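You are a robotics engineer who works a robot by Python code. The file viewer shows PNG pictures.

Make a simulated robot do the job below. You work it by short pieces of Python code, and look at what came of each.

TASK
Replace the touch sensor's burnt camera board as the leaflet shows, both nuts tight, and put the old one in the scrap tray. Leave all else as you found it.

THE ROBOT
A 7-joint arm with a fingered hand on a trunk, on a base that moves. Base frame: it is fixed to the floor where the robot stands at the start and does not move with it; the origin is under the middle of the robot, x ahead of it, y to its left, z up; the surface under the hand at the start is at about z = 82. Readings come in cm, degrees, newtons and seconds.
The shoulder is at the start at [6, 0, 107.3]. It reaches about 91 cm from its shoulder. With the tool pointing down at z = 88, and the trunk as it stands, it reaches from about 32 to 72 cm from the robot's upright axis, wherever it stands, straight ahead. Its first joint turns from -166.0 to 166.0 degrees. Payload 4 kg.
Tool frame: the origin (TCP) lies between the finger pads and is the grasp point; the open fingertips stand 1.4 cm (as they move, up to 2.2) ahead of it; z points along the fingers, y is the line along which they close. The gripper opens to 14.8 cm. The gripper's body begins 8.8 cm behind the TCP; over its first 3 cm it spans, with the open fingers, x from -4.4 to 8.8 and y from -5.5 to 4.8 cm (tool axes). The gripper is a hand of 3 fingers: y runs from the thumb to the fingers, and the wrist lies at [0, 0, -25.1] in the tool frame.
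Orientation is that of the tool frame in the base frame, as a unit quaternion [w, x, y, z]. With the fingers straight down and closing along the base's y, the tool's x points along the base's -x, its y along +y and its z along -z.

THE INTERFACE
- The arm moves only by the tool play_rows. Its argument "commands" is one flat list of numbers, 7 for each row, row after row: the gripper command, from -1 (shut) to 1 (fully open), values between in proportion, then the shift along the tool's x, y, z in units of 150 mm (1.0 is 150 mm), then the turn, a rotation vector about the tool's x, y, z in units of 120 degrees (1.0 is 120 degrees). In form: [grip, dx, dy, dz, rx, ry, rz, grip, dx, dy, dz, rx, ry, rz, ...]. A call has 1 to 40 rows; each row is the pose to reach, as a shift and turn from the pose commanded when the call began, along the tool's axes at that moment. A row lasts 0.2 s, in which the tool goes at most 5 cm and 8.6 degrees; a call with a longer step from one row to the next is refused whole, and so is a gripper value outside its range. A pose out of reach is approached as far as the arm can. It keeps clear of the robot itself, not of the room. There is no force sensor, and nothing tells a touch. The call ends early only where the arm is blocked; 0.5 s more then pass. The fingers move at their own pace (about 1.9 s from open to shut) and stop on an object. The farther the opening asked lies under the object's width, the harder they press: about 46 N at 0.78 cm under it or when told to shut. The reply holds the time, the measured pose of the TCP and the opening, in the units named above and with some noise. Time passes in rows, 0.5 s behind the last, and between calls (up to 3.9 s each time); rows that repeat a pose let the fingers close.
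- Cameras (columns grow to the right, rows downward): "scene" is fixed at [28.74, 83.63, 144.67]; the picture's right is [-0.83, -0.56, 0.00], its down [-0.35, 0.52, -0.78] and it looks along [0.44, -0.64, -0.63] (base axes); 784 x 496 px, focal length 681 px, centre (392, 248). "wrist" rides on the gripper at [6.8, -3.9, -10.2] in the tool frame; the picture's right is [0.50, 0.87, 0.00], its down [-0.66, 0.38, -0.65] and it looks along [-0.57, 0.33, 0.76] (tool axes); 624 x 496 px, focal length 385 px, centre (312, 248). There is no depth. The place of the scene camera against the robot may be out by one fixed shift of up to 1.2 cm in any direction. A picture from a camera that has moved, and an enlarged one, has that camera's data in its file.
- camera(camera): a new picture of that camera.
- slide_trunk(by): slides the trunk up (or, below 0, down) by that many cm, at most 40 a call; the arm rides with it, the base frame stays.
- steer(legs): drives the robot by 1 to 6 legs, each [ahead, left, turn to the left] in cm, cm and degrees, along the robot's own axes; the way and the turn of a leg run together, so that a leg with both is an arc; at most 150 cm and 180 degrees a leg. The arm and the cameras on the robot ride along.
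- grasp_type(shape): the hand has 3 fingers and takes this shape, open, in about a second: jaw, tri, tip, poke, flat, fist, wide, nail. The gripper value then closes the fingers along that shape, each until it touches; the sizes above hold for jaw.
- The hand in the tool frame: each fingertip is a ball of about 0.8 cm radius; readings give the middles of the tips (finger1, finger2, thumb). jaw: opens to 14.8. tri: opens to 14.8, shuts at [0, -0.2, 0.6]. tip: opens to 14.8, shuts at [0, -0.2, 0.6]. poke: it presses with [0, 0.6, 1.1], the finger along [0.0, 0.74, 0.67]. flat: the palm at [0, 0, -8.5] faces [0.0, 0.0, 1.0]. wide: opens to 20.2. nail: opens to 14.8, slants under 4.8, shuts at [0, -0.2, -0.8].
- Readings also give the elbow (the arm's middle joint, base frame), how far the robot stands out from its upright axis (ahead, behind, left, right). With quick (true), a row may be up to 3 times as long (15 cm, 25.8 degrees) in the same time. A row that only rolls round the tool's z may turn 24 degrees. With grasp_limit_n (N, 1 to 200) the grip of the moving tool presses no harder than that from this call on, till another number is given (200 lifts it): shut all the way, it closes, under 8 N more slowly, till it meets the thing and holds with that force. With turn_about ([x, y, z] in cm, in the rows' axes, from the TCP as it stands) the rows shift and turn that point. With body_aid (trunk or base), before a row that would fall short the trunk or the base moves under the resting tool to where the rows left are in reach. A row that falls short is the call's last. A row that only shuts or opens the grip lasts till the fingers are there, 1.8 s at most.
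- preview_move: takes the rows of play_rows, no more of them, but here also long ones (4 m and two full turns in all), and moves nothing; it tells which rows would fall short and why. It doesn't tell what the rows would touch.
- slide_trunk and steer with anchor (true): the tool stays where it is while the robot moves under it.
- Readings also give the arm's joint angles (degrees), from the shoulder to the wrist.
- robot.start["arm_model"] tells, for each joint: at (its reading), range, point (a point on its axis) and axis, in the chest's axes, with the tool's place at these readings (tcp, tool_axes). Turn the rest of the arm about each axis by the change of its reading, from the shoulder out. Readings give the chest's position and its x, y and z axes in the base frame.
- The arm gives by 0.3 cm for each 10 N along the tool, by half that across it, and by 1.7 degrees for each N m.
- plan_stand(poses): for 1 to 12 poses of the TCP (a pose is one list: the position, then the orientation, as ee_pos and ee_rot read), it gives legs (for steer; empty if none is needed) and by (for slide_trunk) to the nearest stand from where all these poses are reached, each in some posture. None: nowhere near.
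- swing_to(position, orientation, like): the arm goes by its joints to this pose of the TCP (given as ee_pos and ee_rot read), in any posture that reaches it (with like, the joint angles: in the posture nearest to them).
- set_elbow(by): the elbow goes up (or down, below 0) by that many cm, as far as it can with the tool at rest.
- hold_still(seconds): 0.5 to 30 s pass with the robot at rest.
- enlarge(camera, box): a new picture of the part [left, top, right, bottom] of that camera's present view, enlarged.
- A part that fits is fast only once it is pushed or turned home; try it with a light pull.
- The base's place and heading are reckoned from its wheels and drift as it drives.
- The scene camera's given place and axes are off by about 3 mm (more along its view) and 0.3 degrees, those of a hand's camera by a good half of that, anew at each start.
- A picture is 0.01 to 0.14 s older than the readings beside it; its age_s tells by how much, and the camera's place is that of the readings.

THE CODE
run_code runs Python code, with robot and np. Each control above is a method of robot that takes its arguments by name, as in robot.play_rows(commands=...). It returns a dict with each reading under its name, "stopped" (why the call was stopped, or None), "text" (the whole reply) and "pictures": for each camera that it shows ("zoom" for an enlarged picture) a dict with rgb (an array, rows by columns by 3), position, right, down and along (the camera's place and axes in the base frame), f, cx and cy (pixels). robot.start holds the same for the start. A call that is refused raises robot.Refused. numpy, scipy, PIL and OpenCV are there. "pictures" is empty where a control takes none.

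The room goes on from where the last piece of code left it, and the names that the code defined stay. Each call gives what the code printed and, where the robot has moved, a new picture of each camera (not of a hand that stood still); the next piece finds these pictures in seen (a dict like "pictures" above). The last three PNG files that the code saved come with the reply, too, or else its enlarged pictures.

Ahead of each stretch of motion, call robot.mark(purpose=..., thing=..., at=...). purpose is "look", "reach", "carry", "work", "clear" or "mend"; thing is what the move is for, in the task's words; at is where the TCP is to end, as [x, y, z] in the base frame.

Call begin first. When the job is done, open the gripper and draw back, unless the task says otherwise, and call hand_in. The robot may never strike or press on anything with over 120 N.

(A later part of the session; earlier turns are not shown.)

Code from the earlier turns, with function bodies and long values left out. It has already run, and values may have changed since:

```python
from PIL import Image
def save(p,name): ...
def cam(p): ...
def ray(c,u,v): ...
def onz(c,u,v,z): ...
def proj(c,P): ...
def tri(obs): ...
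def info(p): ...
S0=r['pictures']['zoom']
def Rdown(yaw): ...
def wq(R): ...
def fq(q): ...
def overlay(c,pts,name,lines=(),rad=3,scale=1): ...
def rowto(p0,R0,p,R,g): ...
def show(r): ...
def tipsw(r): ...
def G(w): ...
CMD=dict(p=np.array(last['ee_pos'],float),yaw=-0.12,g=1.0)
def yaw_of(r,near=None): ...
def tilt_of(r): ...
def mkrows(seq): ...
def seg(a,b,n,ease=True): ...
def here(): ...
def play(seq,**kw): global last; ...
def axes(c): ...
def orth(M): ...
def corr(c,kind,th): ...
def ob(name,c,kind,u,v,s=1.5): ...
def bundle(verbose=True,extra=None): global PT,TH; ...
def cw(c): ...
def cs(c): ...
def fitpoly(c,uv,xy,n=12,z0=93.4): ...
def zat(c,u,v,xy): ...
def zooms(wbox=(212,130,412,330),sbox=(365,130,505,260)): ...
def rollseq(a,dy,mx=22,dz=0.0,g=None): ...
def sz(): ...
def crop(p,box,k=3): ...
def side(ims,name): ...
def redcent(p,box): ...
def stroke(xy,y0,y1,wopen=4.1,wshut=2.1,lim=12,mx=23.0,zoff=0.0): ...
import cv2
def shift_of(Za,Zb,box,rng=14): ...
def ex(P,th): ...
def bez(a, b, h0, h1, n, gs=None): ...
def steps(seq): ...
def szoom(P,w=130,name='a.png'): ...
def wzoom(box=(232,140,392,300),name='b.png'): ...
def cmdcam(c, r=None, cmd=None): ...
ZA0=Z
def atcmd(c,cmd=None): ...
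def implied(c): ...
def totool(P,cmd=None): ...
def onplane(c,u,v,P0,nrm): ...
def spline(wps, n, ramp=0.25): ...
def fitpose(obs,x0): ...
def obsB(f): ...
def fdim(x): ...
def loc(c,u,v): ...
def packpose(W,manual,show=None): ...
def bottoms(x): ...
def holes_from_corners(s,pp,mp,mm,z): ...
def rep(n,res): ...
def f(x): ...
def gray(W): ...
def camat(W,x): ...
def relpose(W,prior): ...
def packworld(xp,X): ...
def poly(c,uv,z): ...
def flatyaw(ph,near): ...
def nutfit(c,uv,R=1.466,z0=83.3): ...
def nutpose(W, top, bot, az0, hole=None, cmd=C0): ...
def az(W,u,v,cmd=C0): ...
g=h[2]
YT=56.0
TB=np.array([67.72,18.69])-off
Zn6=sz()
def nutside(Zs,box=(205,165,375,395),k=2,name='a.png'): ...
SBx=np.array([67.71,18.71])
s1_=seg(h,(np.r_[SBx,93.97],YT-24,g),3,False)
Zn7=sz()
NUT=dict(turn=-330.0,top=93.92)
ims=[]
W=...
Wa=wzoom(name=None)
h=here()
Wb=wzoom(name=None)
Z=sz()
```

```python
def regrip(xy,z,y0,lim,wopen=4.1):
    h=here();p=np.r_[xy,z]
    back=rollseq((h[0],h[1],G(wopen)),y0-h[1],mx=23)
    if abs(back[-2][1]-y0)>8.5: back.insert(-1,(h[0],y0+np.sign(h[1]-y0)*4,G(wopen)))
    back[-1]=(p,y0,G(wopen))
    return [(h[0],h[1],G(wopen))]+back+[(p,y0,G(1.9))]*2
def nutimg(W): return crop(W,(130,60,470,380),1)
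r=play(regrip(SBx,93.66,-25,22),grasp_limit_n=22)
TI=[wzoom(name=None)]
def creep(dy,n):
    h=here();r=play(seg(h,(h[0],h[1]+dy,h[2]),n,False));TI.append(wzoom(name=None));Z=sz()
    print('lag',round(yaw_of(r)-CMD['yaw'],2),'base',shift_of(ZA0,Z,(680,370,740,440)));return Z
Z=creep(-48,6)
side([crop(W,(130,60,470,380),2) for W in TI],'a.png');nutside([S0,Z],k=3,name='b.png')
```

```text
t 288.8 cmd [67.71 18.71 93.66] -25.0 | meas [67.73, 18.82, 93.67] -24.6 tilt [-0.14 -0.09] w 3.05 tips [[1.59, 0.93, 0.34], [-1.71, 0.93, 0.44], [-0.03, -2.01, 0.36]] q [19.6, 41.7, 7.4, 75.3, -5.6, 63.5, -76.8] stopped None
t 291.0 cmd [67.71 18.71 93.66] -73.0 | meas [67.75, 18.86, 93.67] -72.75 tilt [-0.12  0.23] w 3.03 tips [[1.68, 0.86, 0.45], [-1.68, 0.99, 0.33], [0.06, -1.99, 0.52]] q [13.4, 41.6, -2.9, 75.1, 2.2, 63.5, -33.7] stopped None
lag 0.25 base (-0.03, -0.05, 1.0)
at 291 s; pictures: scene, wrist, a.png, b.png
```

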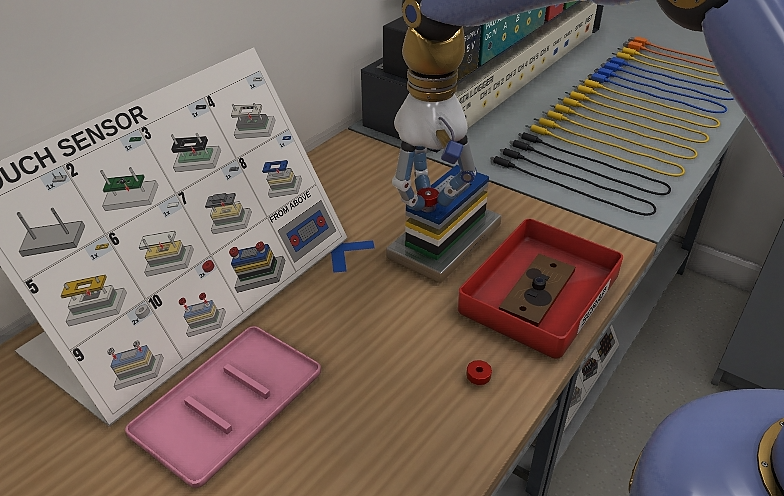

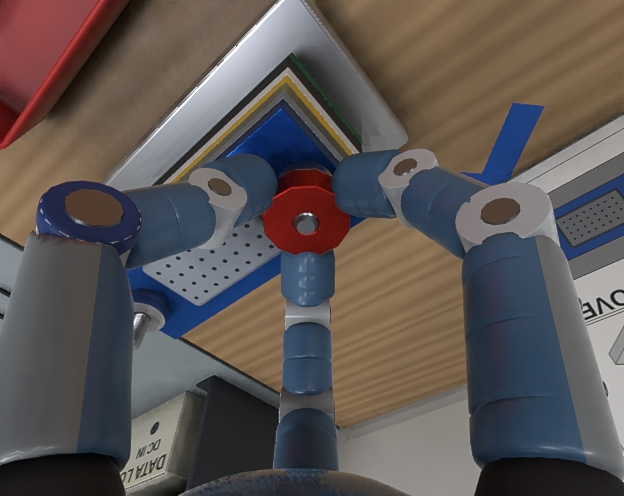

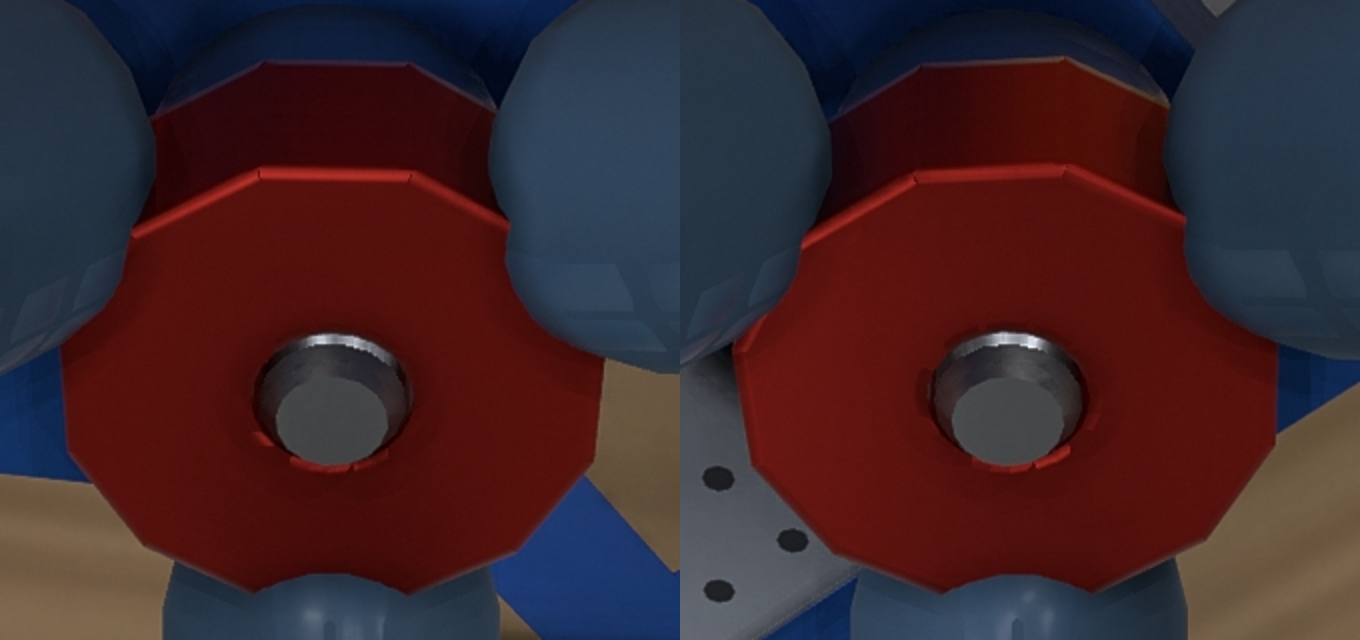

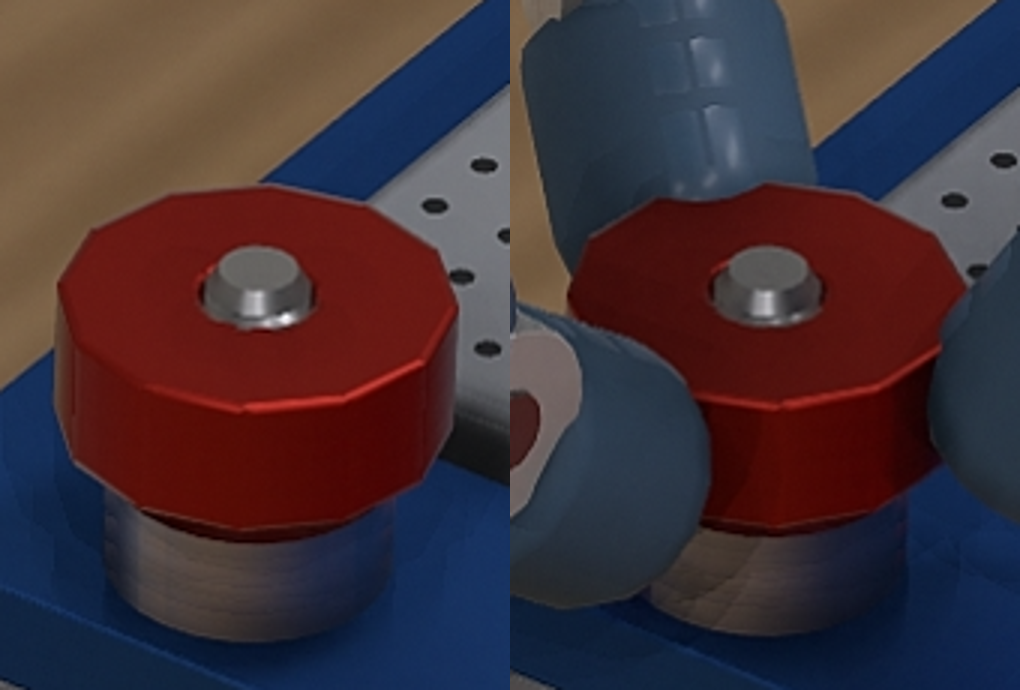

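```python
Z=creep(-32,5)
side([crop(W,(130,60,470,380),2) for W in TI[-2:]],'a.png');nutside([S0,Z],k=3,name='b.png')
```

```text
t 292.4 cmd [67.71 18.71 93.66] -105.0 | meas [67.73, 18.76, 93.65] -104.79 tilt [-0.07  0.09] w 3.03 tips [[1.64, 0.76, 0.35], [-1.72, 0.82, 0.39], [-0.01, -2.04, 0.44]] q [9.1, 42.0, -9.8, 75.0, 7.3, 63.6, -4.7] stopped None
lag 0.21 base (-0.04, -0.04, 1.0)
at 292 s; pictures: scene, wrist, a.png, b.png
```

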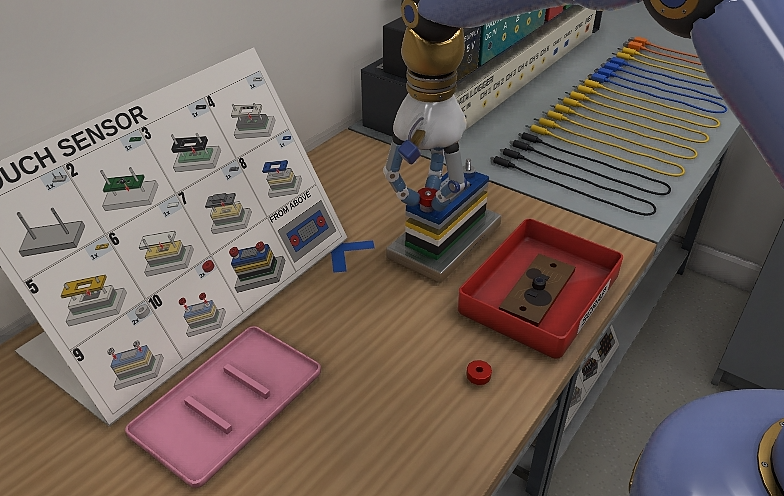

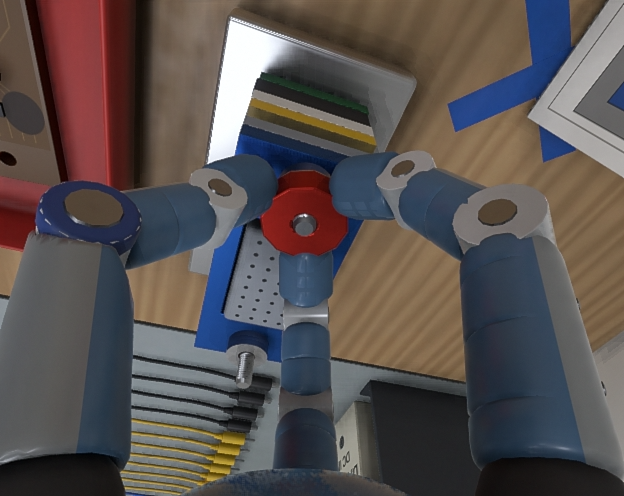

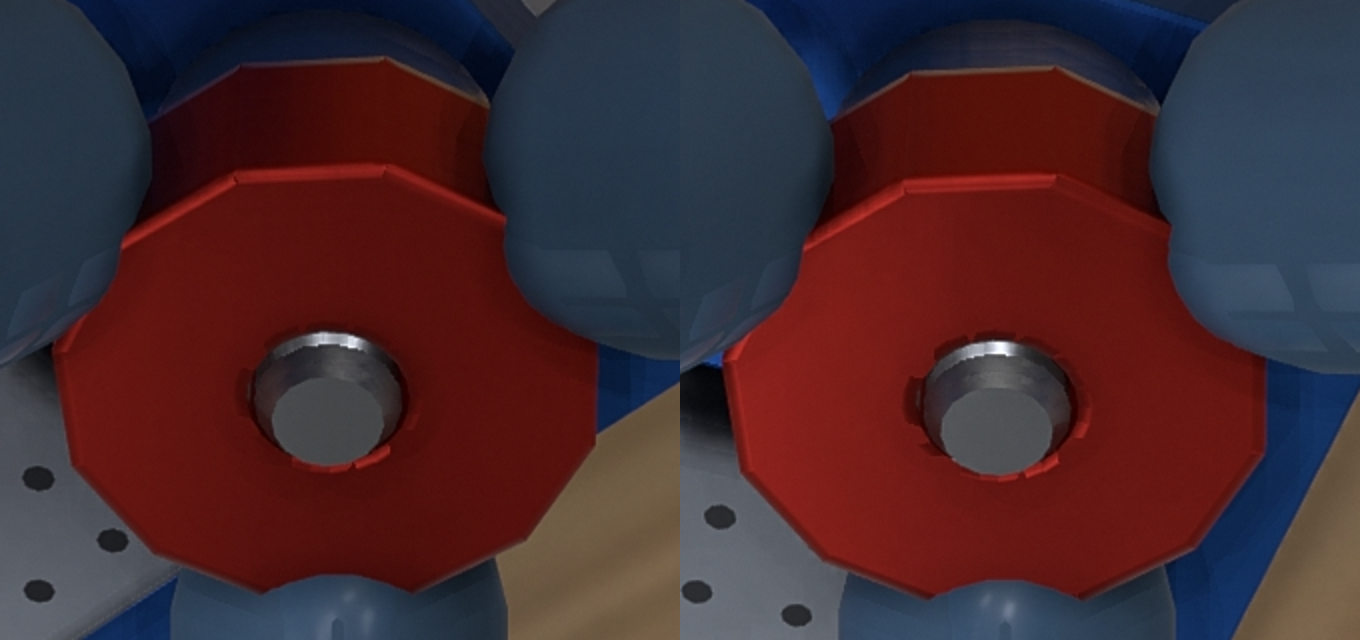

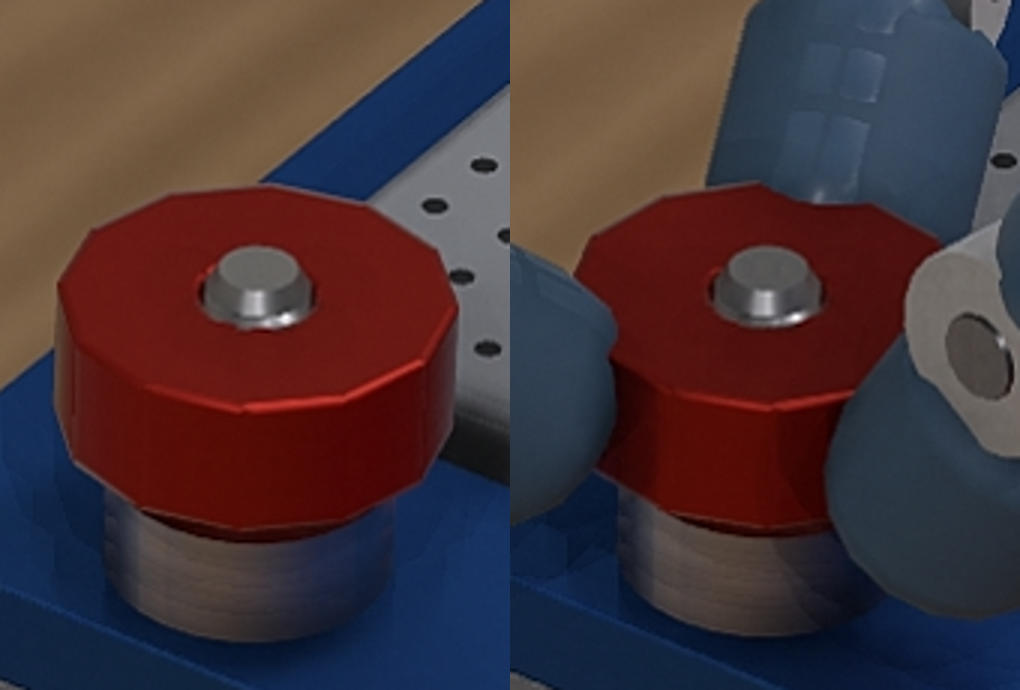

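```python
Z=creep(-45,6)
side([crop(W,(130,60,470,380),2) for W in TI[-2:]],'a.png');nutside([S0,Z],k=3,name='b.png')
```

```text
t 293.9 cmd [67.71 18.71 93.66] -150.0 | meas [67.76, 18.73, 93.63] -149.73 tilt [-0.03  0.11] w 3.0 tips [[1.64, 0.76, 0.35], [-1.72, 0.82, 0.39], [0.0, -1.85, 0.42]] q [3.5, 43.0, -19.3, 75.1, 14.6, 64.3, 35.6] stopped None
lag 0.27 base (-0.05, -0.04, 1.0)
at 294 s; pictures: scene, wrist, a.png, b.png
```

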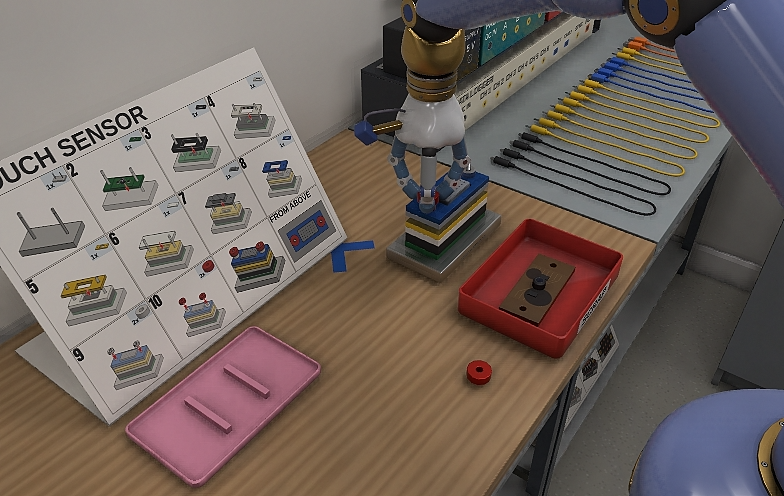

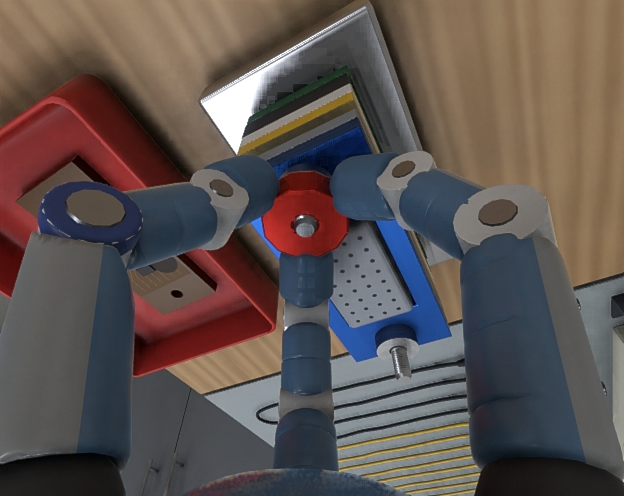

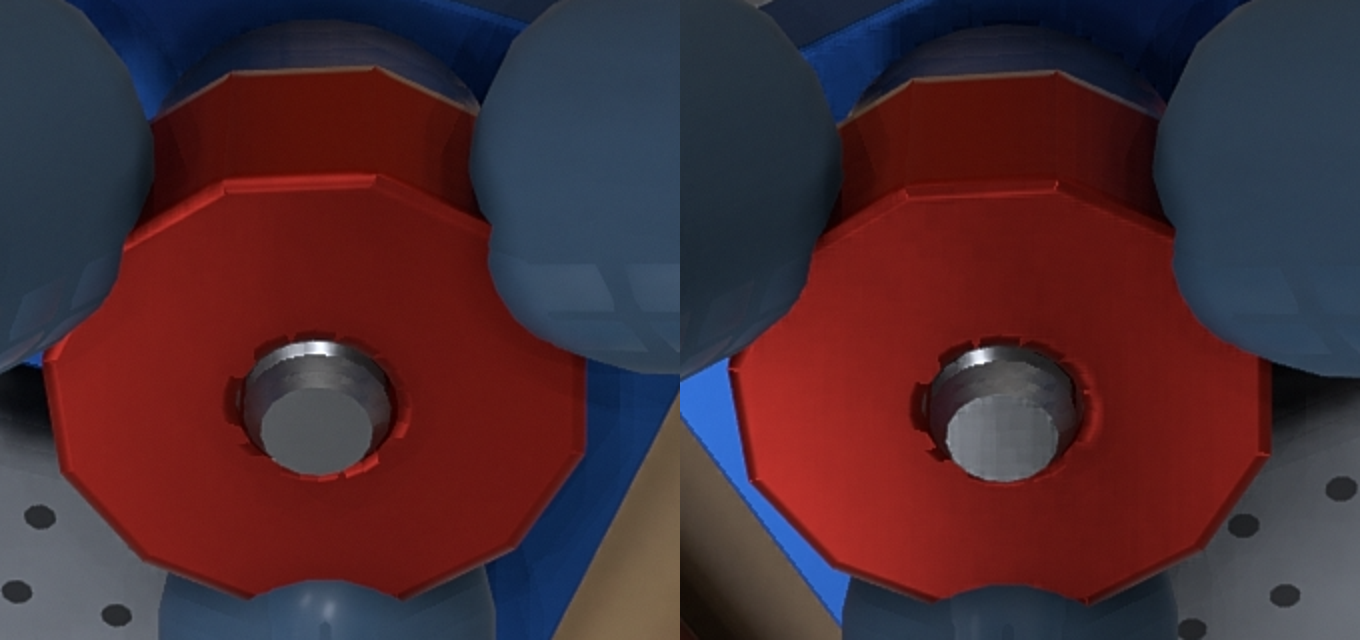

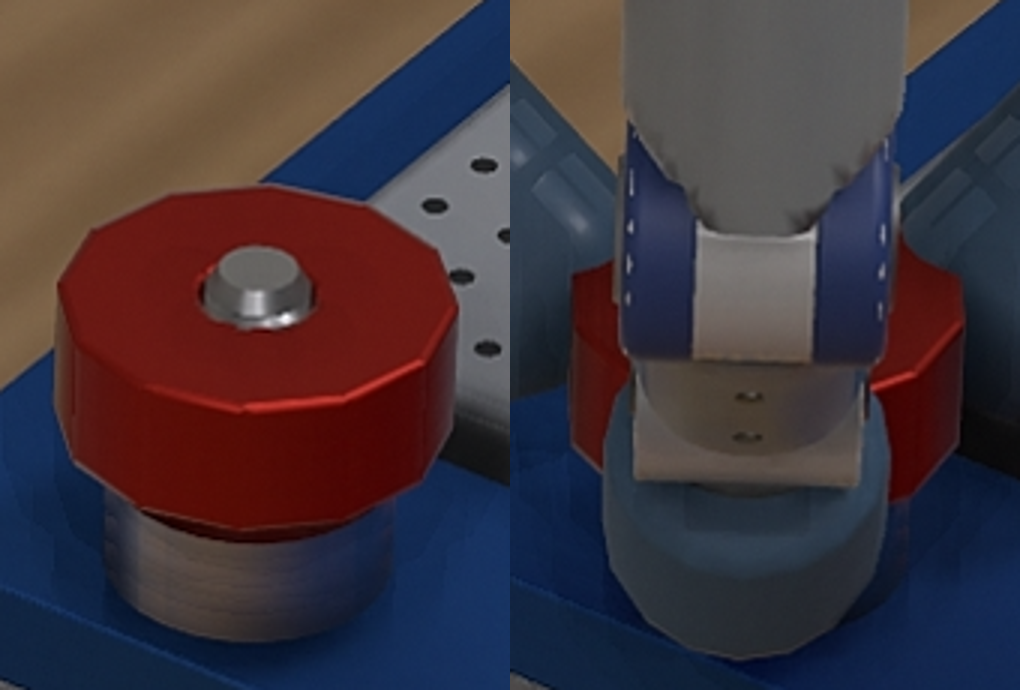

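```python
Z=creep(-60,8)
side([crop(W,(130,60,470,380),2) for W in TI[-2:]],'a.png');nutside([S0,Z],k=3,name='b.png')
```

```text
t 296.5 cmd [67.71 18.71 93.66] -210.0 | meas [67.96, 18.74, 93.6] -209.43 tilt [-0.25 -0.05] w 3.0 tips [[1.64, 0.76, 0.35], [-1.61, 1.0, 0.44], [0.0, -1.85, 0.42]] q [-4.4, 46.0, -33.5, 74.7, 25.5, 66.9, 88.7] stopped None
lag 0.57 base (-0.05, -0.03, 1.0)
at 297 s; pictures: scene, wrist, a.png, b.png
```

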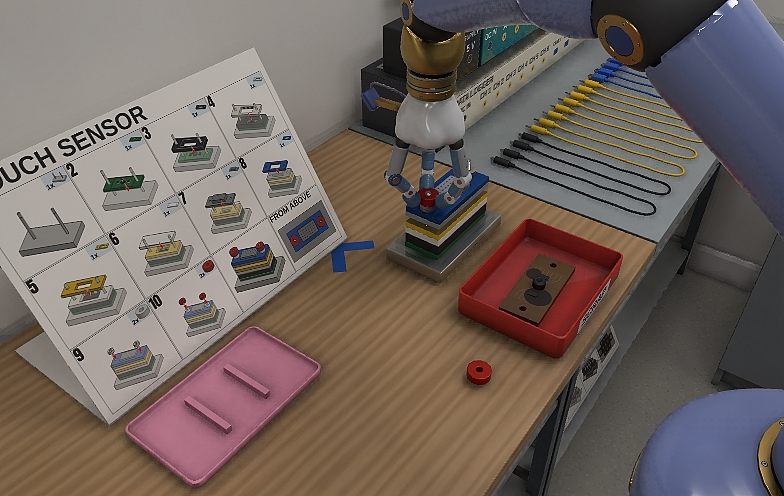

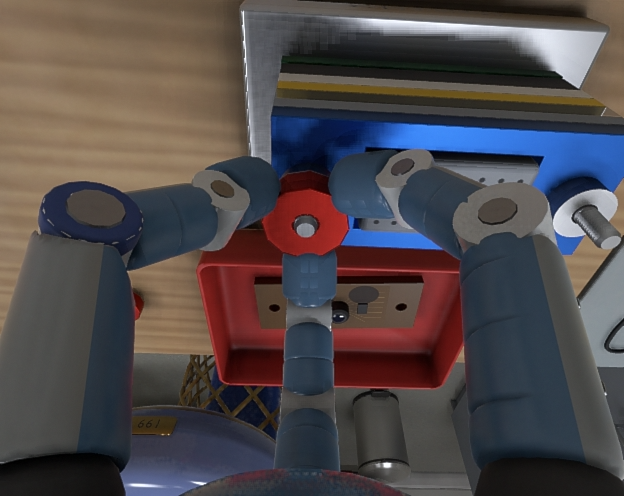

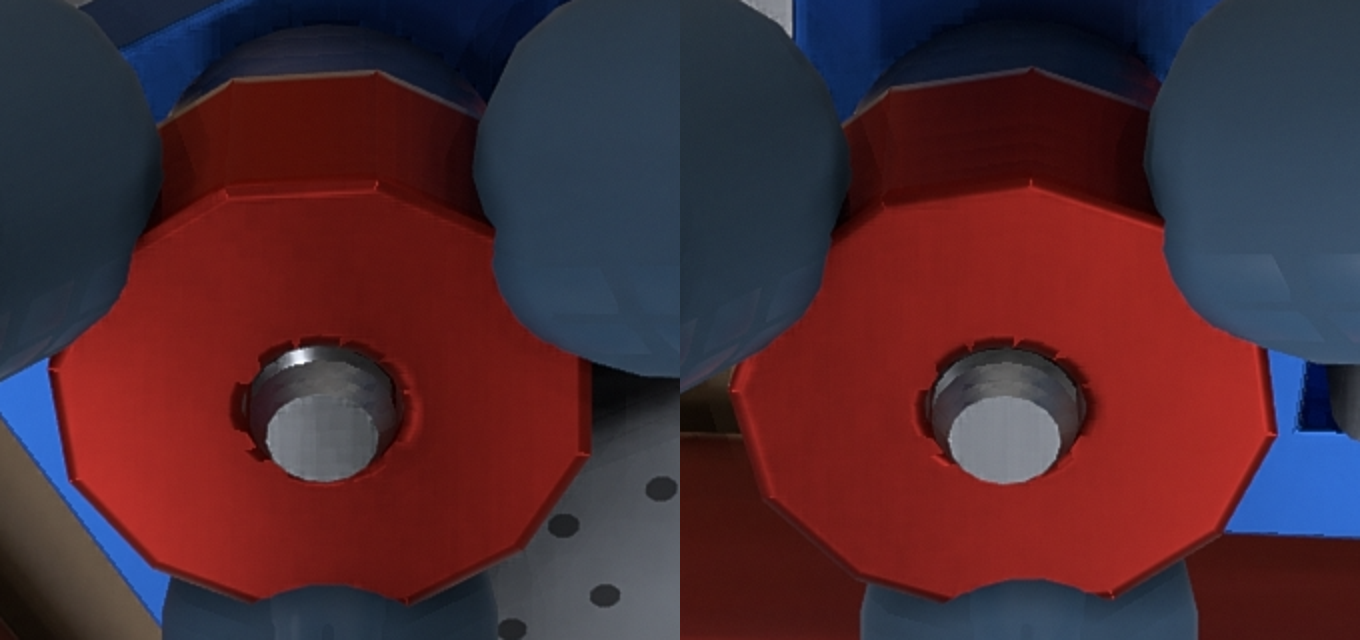

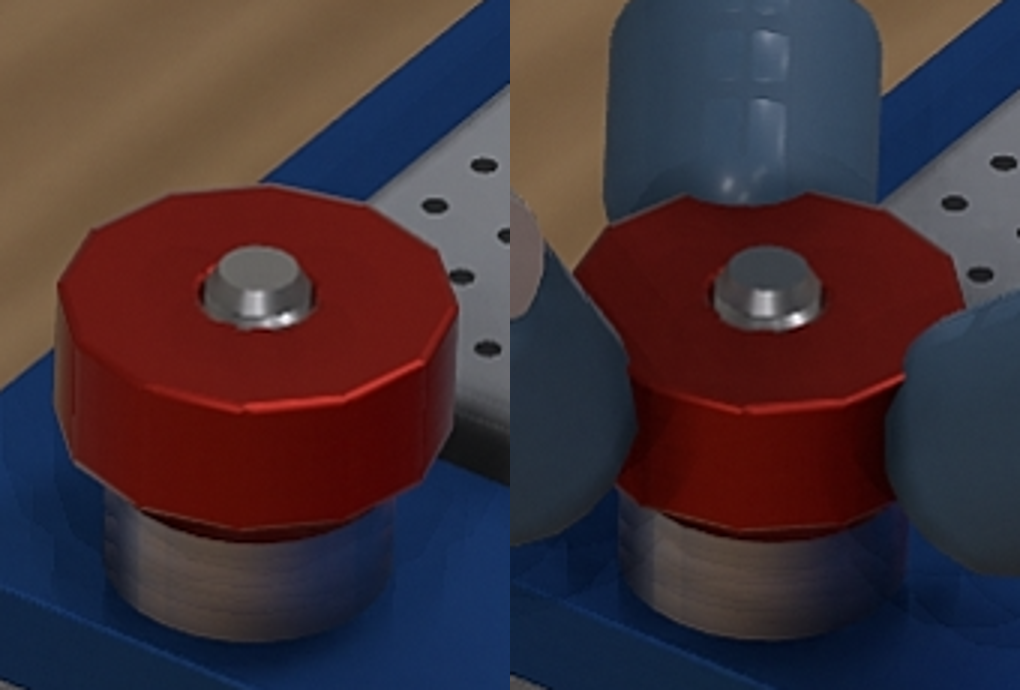

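```python
Zprev=Z
Z=creep(-24,5)
side([crop(W,(130,60,470,380),2) for W in TI[-2:]],'a.png');nutside([Zprev,Z],k=3,name='b.png')
```

```text
t 297.9 cmd [67.71 18.71 93.66] -234.0 | meas [67.92, 18.7, 93.61] -233.34 tilt [-0.15 -0.05] w 2.98 tips [[1.64, 0.76, 0.35], [-1.61, 1.0, 0.44], [0.0, -1.85, 0.42]] q [-7.0, 47.1, -38.2, 74.9, 29.2, 67.8, 110.2] stopped None
lag 0.66 base (-0.05, -0.03, 1.0)
at 298 s; pictures: scene, wrist, a.png, b.png
```

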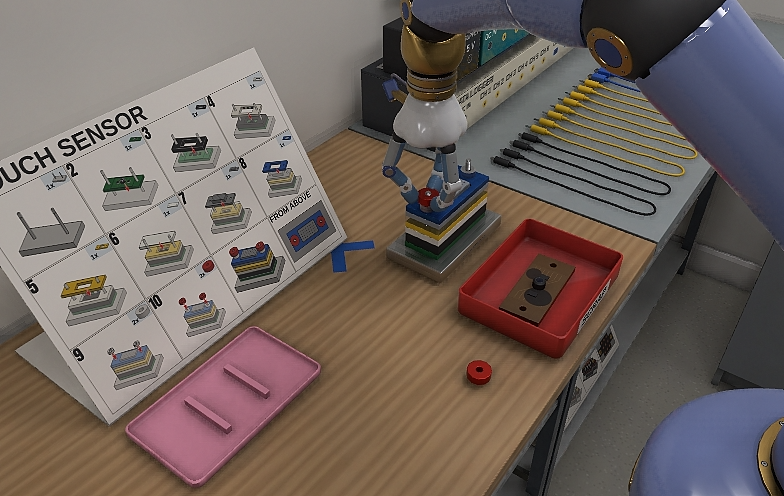

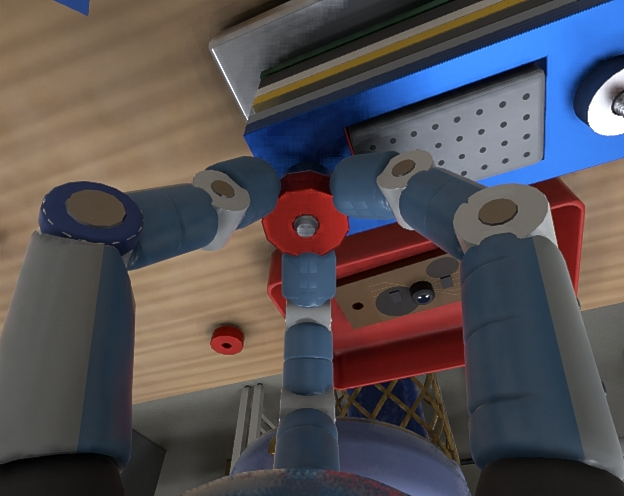

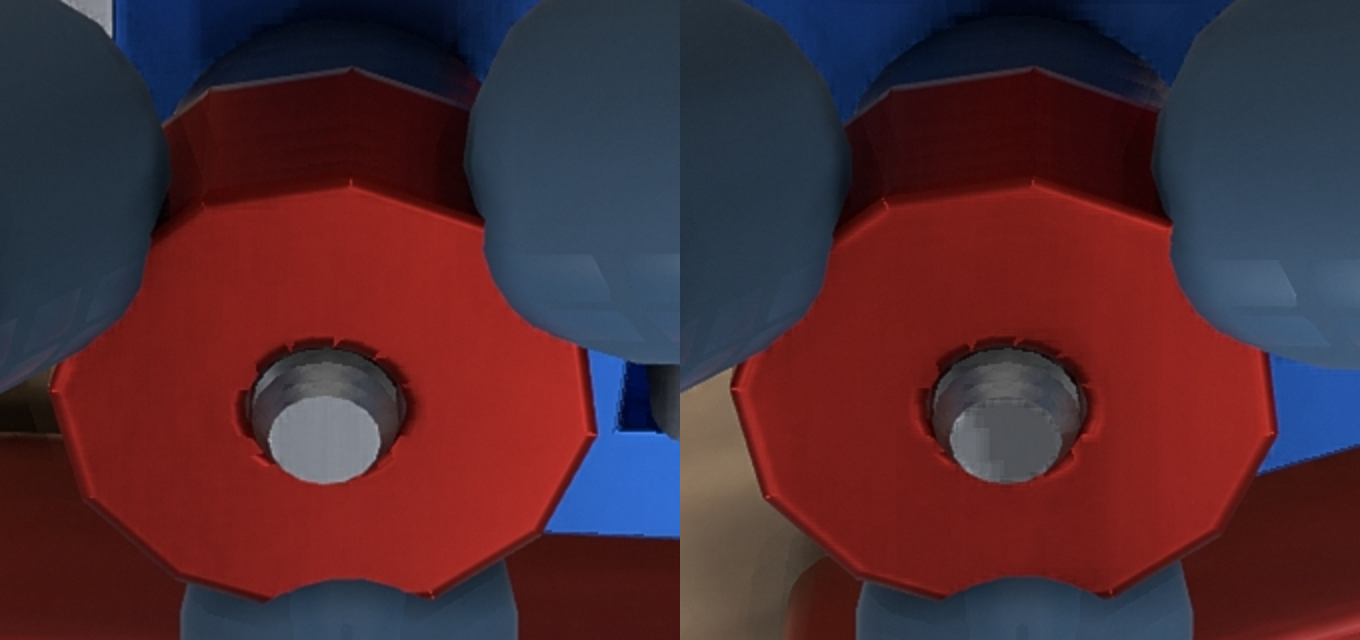

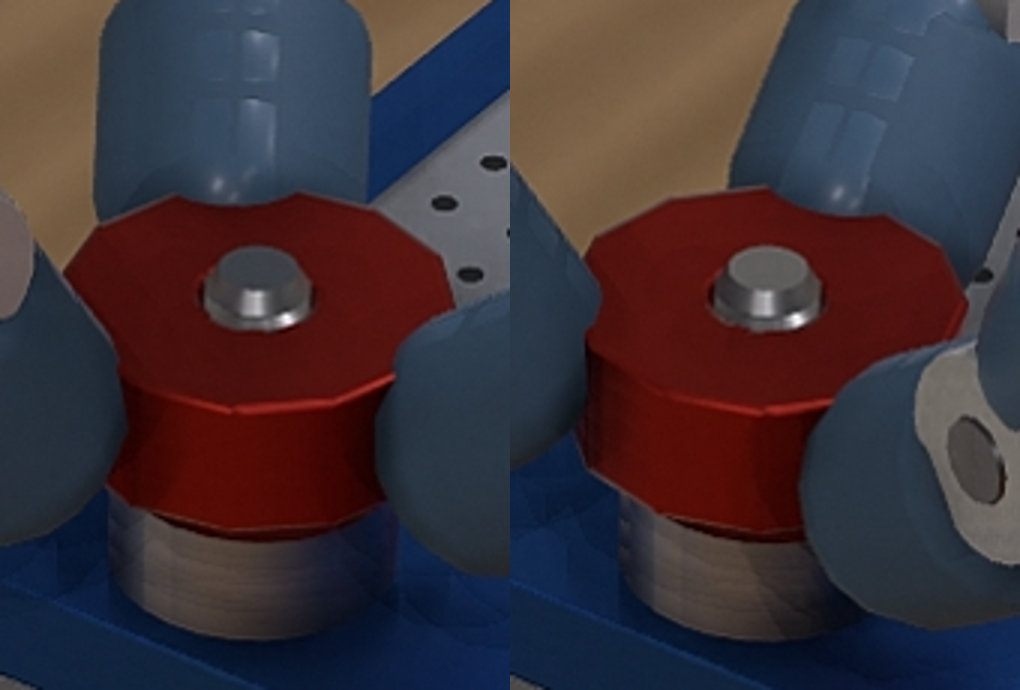

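```python
Zprev=Z
Z=creep(-46,7)
side([crop(W,(130,60,470,380),2) for W in TI[-2:]],'a.png');nutside([Zprev,Z],k=3,name='b.png')
```

```text
t 299.6 cmd [67.71 18.71 93.66] -280.0 | meas [67.68, 18.66, 93.62] -279.33 tilt [-0.25 -0.06] w 2.87 tips [[1.64, 0.76, 0.35], [-1.61, 1.0, 0.44], [0.0, -1.85, 0.42]] q [-11.3, 50.2, -47.0, 74.9, 36.4, 70.3, 152.1] stopped None
lag 0.67 base (-0.06, -0.02, 1.0)
at 300 s; pictures: scene, wrist, a.png, b.png
```

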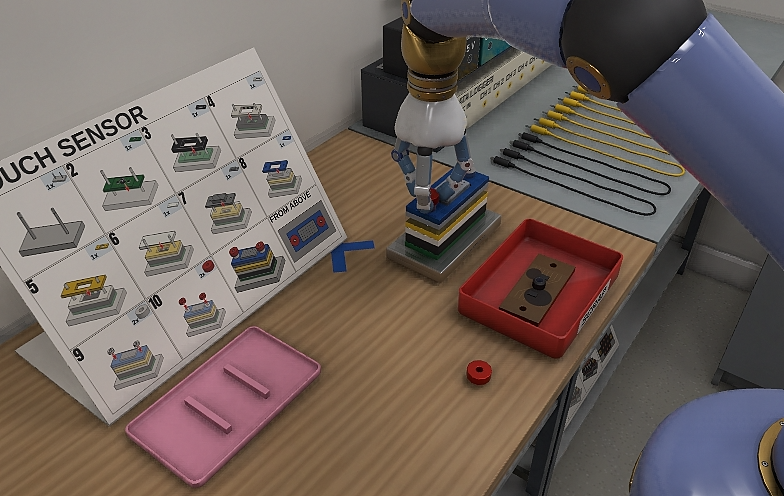

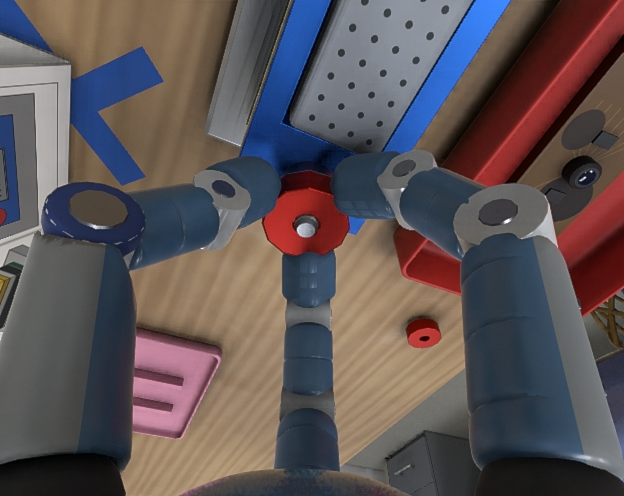

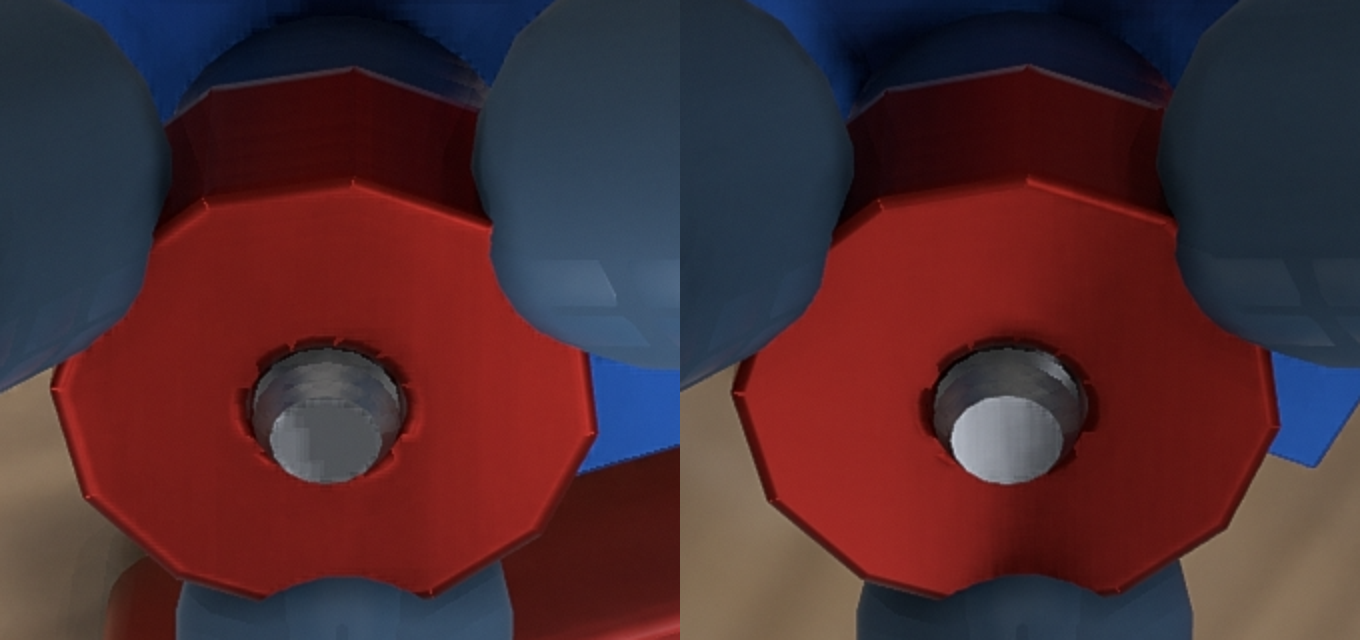

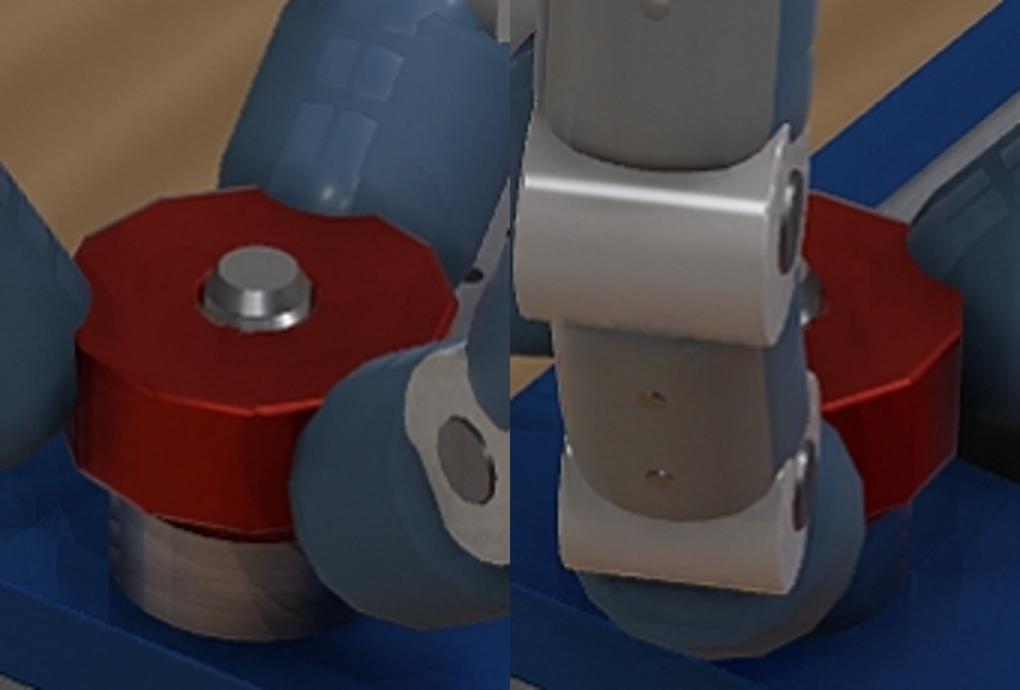

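```python
r=play(regrip(SBx,93.64,32,22),grasp_limit_n=22)
TI=[wzoom(name=None)];Za=sz()
Z=creep(-72,9)
side([crop(W,(130,60,470,380),2) for W in TI[-2:]],'a.png');nutside([S0,Za,Z],k=3,name='b.png')
```

```text
t 305.6 cmd [67.71 18.71 93.64] 32.0 | meas [67.64, 18.72, 93.57] 31.94 tilt [ 0.03 -0.11] w 2.93 tips [[1.69, 1.12, 0.39], [-1.46, 0.86, 0.41], [0.05, -2.01, 0.45]] q [27.1, 43.0, 20.1, 75.3, -15.2, 64.3, -127.2] stopped None
t 307.9 cmd [67.71 18.71 93.64] -40.0 | meas [67.69, 19.19, 93.62] -38.9 tilt [-0.18 -0.18] w 2.8 tips [[1.53, 0.6, 0.29], [-1.21, 1.44, 0.32], [0.01, -2.02, 0.49]] q [17.8, 41.5, 4.8, 75.6, -3.7, 63.2, -63.3] stopped None
lag 1.1 base (-0.01, -0.02, 1.0)
at 308 s; pictures: scene, wrist, a.png, b.png
```

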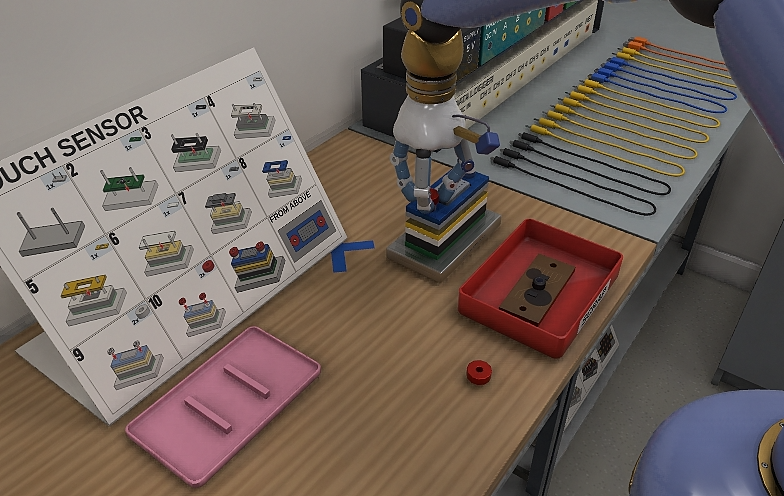

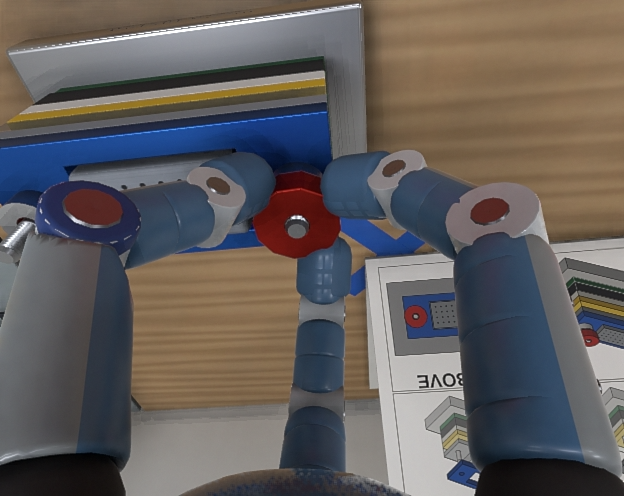

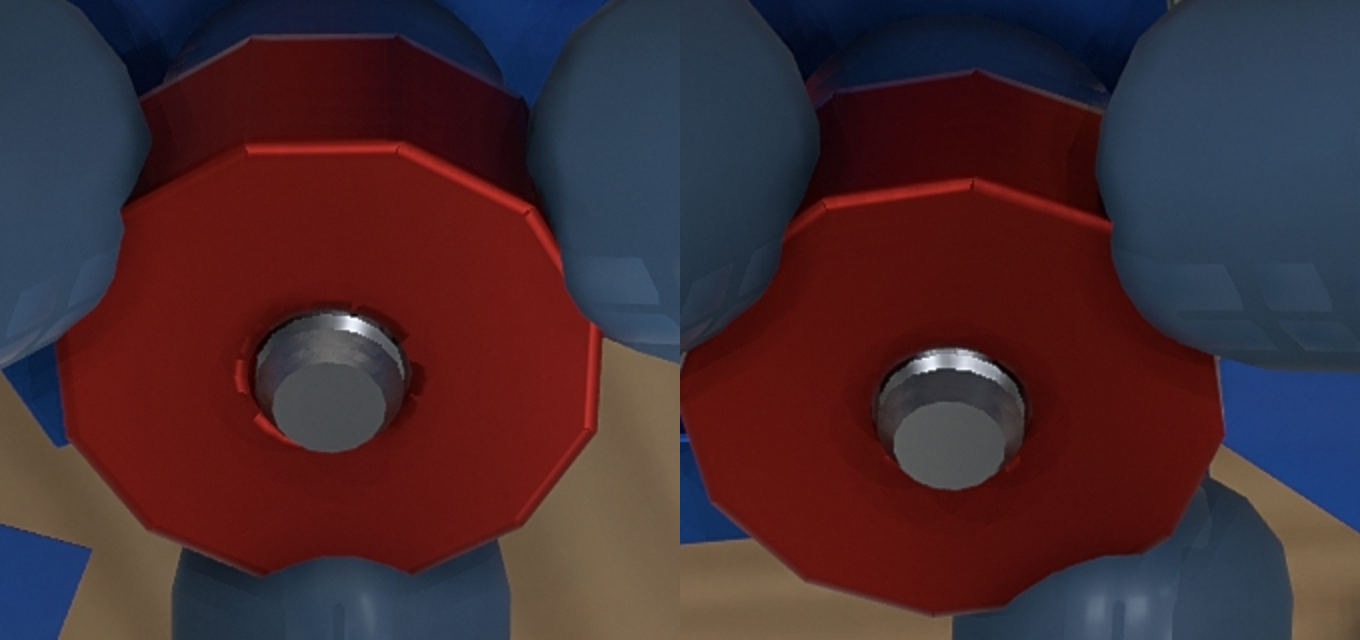

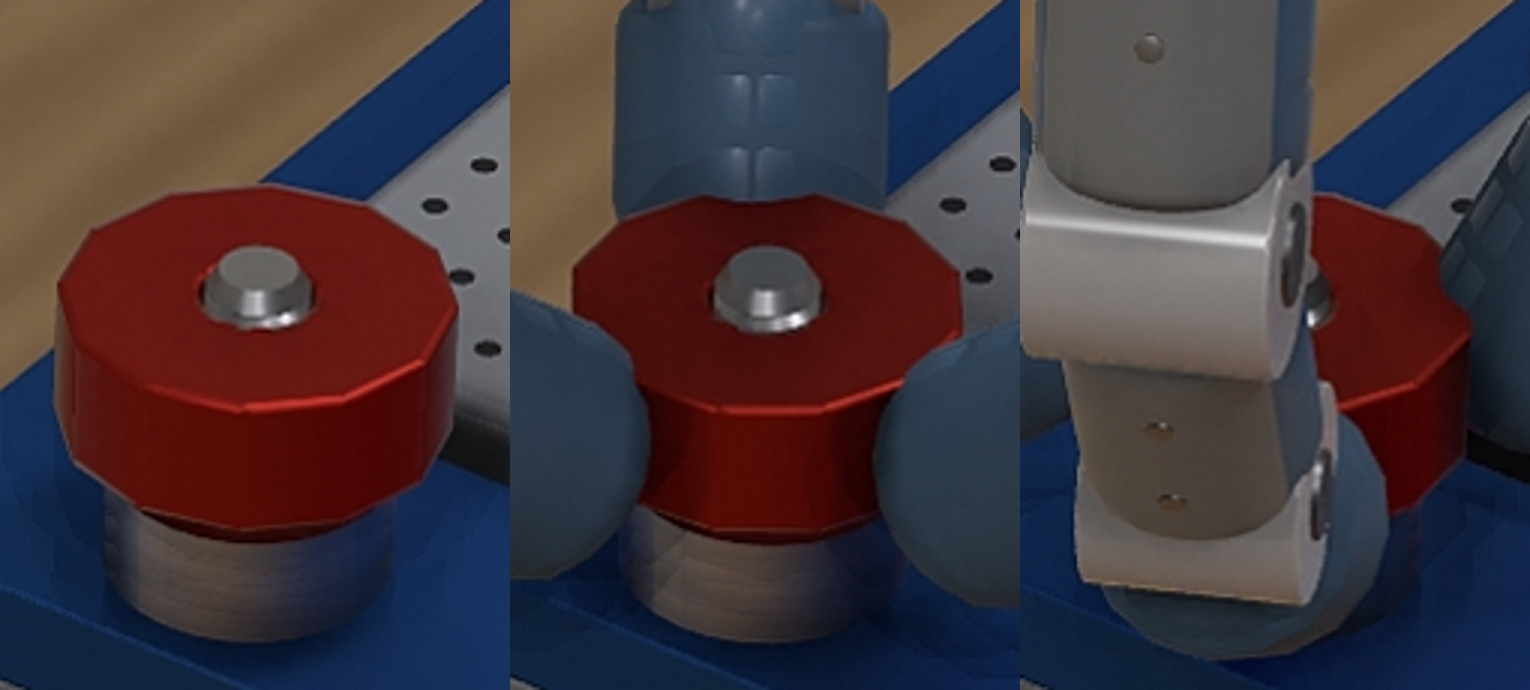

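```python
def rectify(W,cen_uv,z,half=0.75,n=420):
    c=cw(W);P0=onz(c,*cen_uv,z);xs=np.linspace(-half,half,n)
    X,Y=np.meshgrid(xs,-xs);uv=proj(c,np.stack([P0[0]+X,P0[1]+Y,np.full_like(X,z)],-1).reshape(-1,3)).reshape(n,n,2).astype(np.float32)-0.5
    im=cv2.remap(np.asarray(W['rgb']).astype(np.float32)[...,0],uv[...,0],uv[...,1],cv2.INTER_CUBIC)
    rr=np.hypot(X,Y);m=(rr>0.47)&(rr<0.7);lo,hi=np.percentile(im[m],[1,99.5])
    return Image.fromarray((np.clip((im-lo)/(hi-lo),0,1)*255).astype('uint8')).convert('RGB')
side([rectify(TI[0],(130+331/2,60+378/2),93.52),rectify(TI[1],(130+(951-680)/2,60+414/2),93.52)],'a.png')
```

```text
at 308 s; pictures: a.png
```

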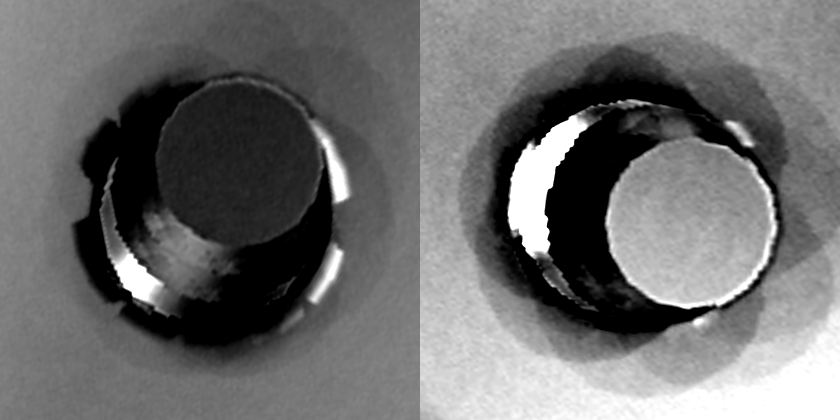

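```python
Zprev=Z
Z=creep(-12,3)
side([crop(W,(100,60,470,380),2) for W in TI[-2:]],'a.png');nutside([Zprev,Z],k=3,name='b.png')
```

```text
t 309.0 cmd [67.71 18.71 93.64] -52.0 | meas [67.54, 18.98, 93.59] -51.08 tilt [0.2  0.16] w 2.8 tips [[1.66, 0.57, 0.4], [-1.79, 0.79, 0.45], [-0.03, -1.86, 0.43]] q [16.5, 41.3, 2.4, 75.6, -1.6, 63.0, -52.9] stopped None
lag 0.92 base (-0.0, -0.01, 1.0)
at 309 s; pictures: scene, wrist, a.png, b.png
```

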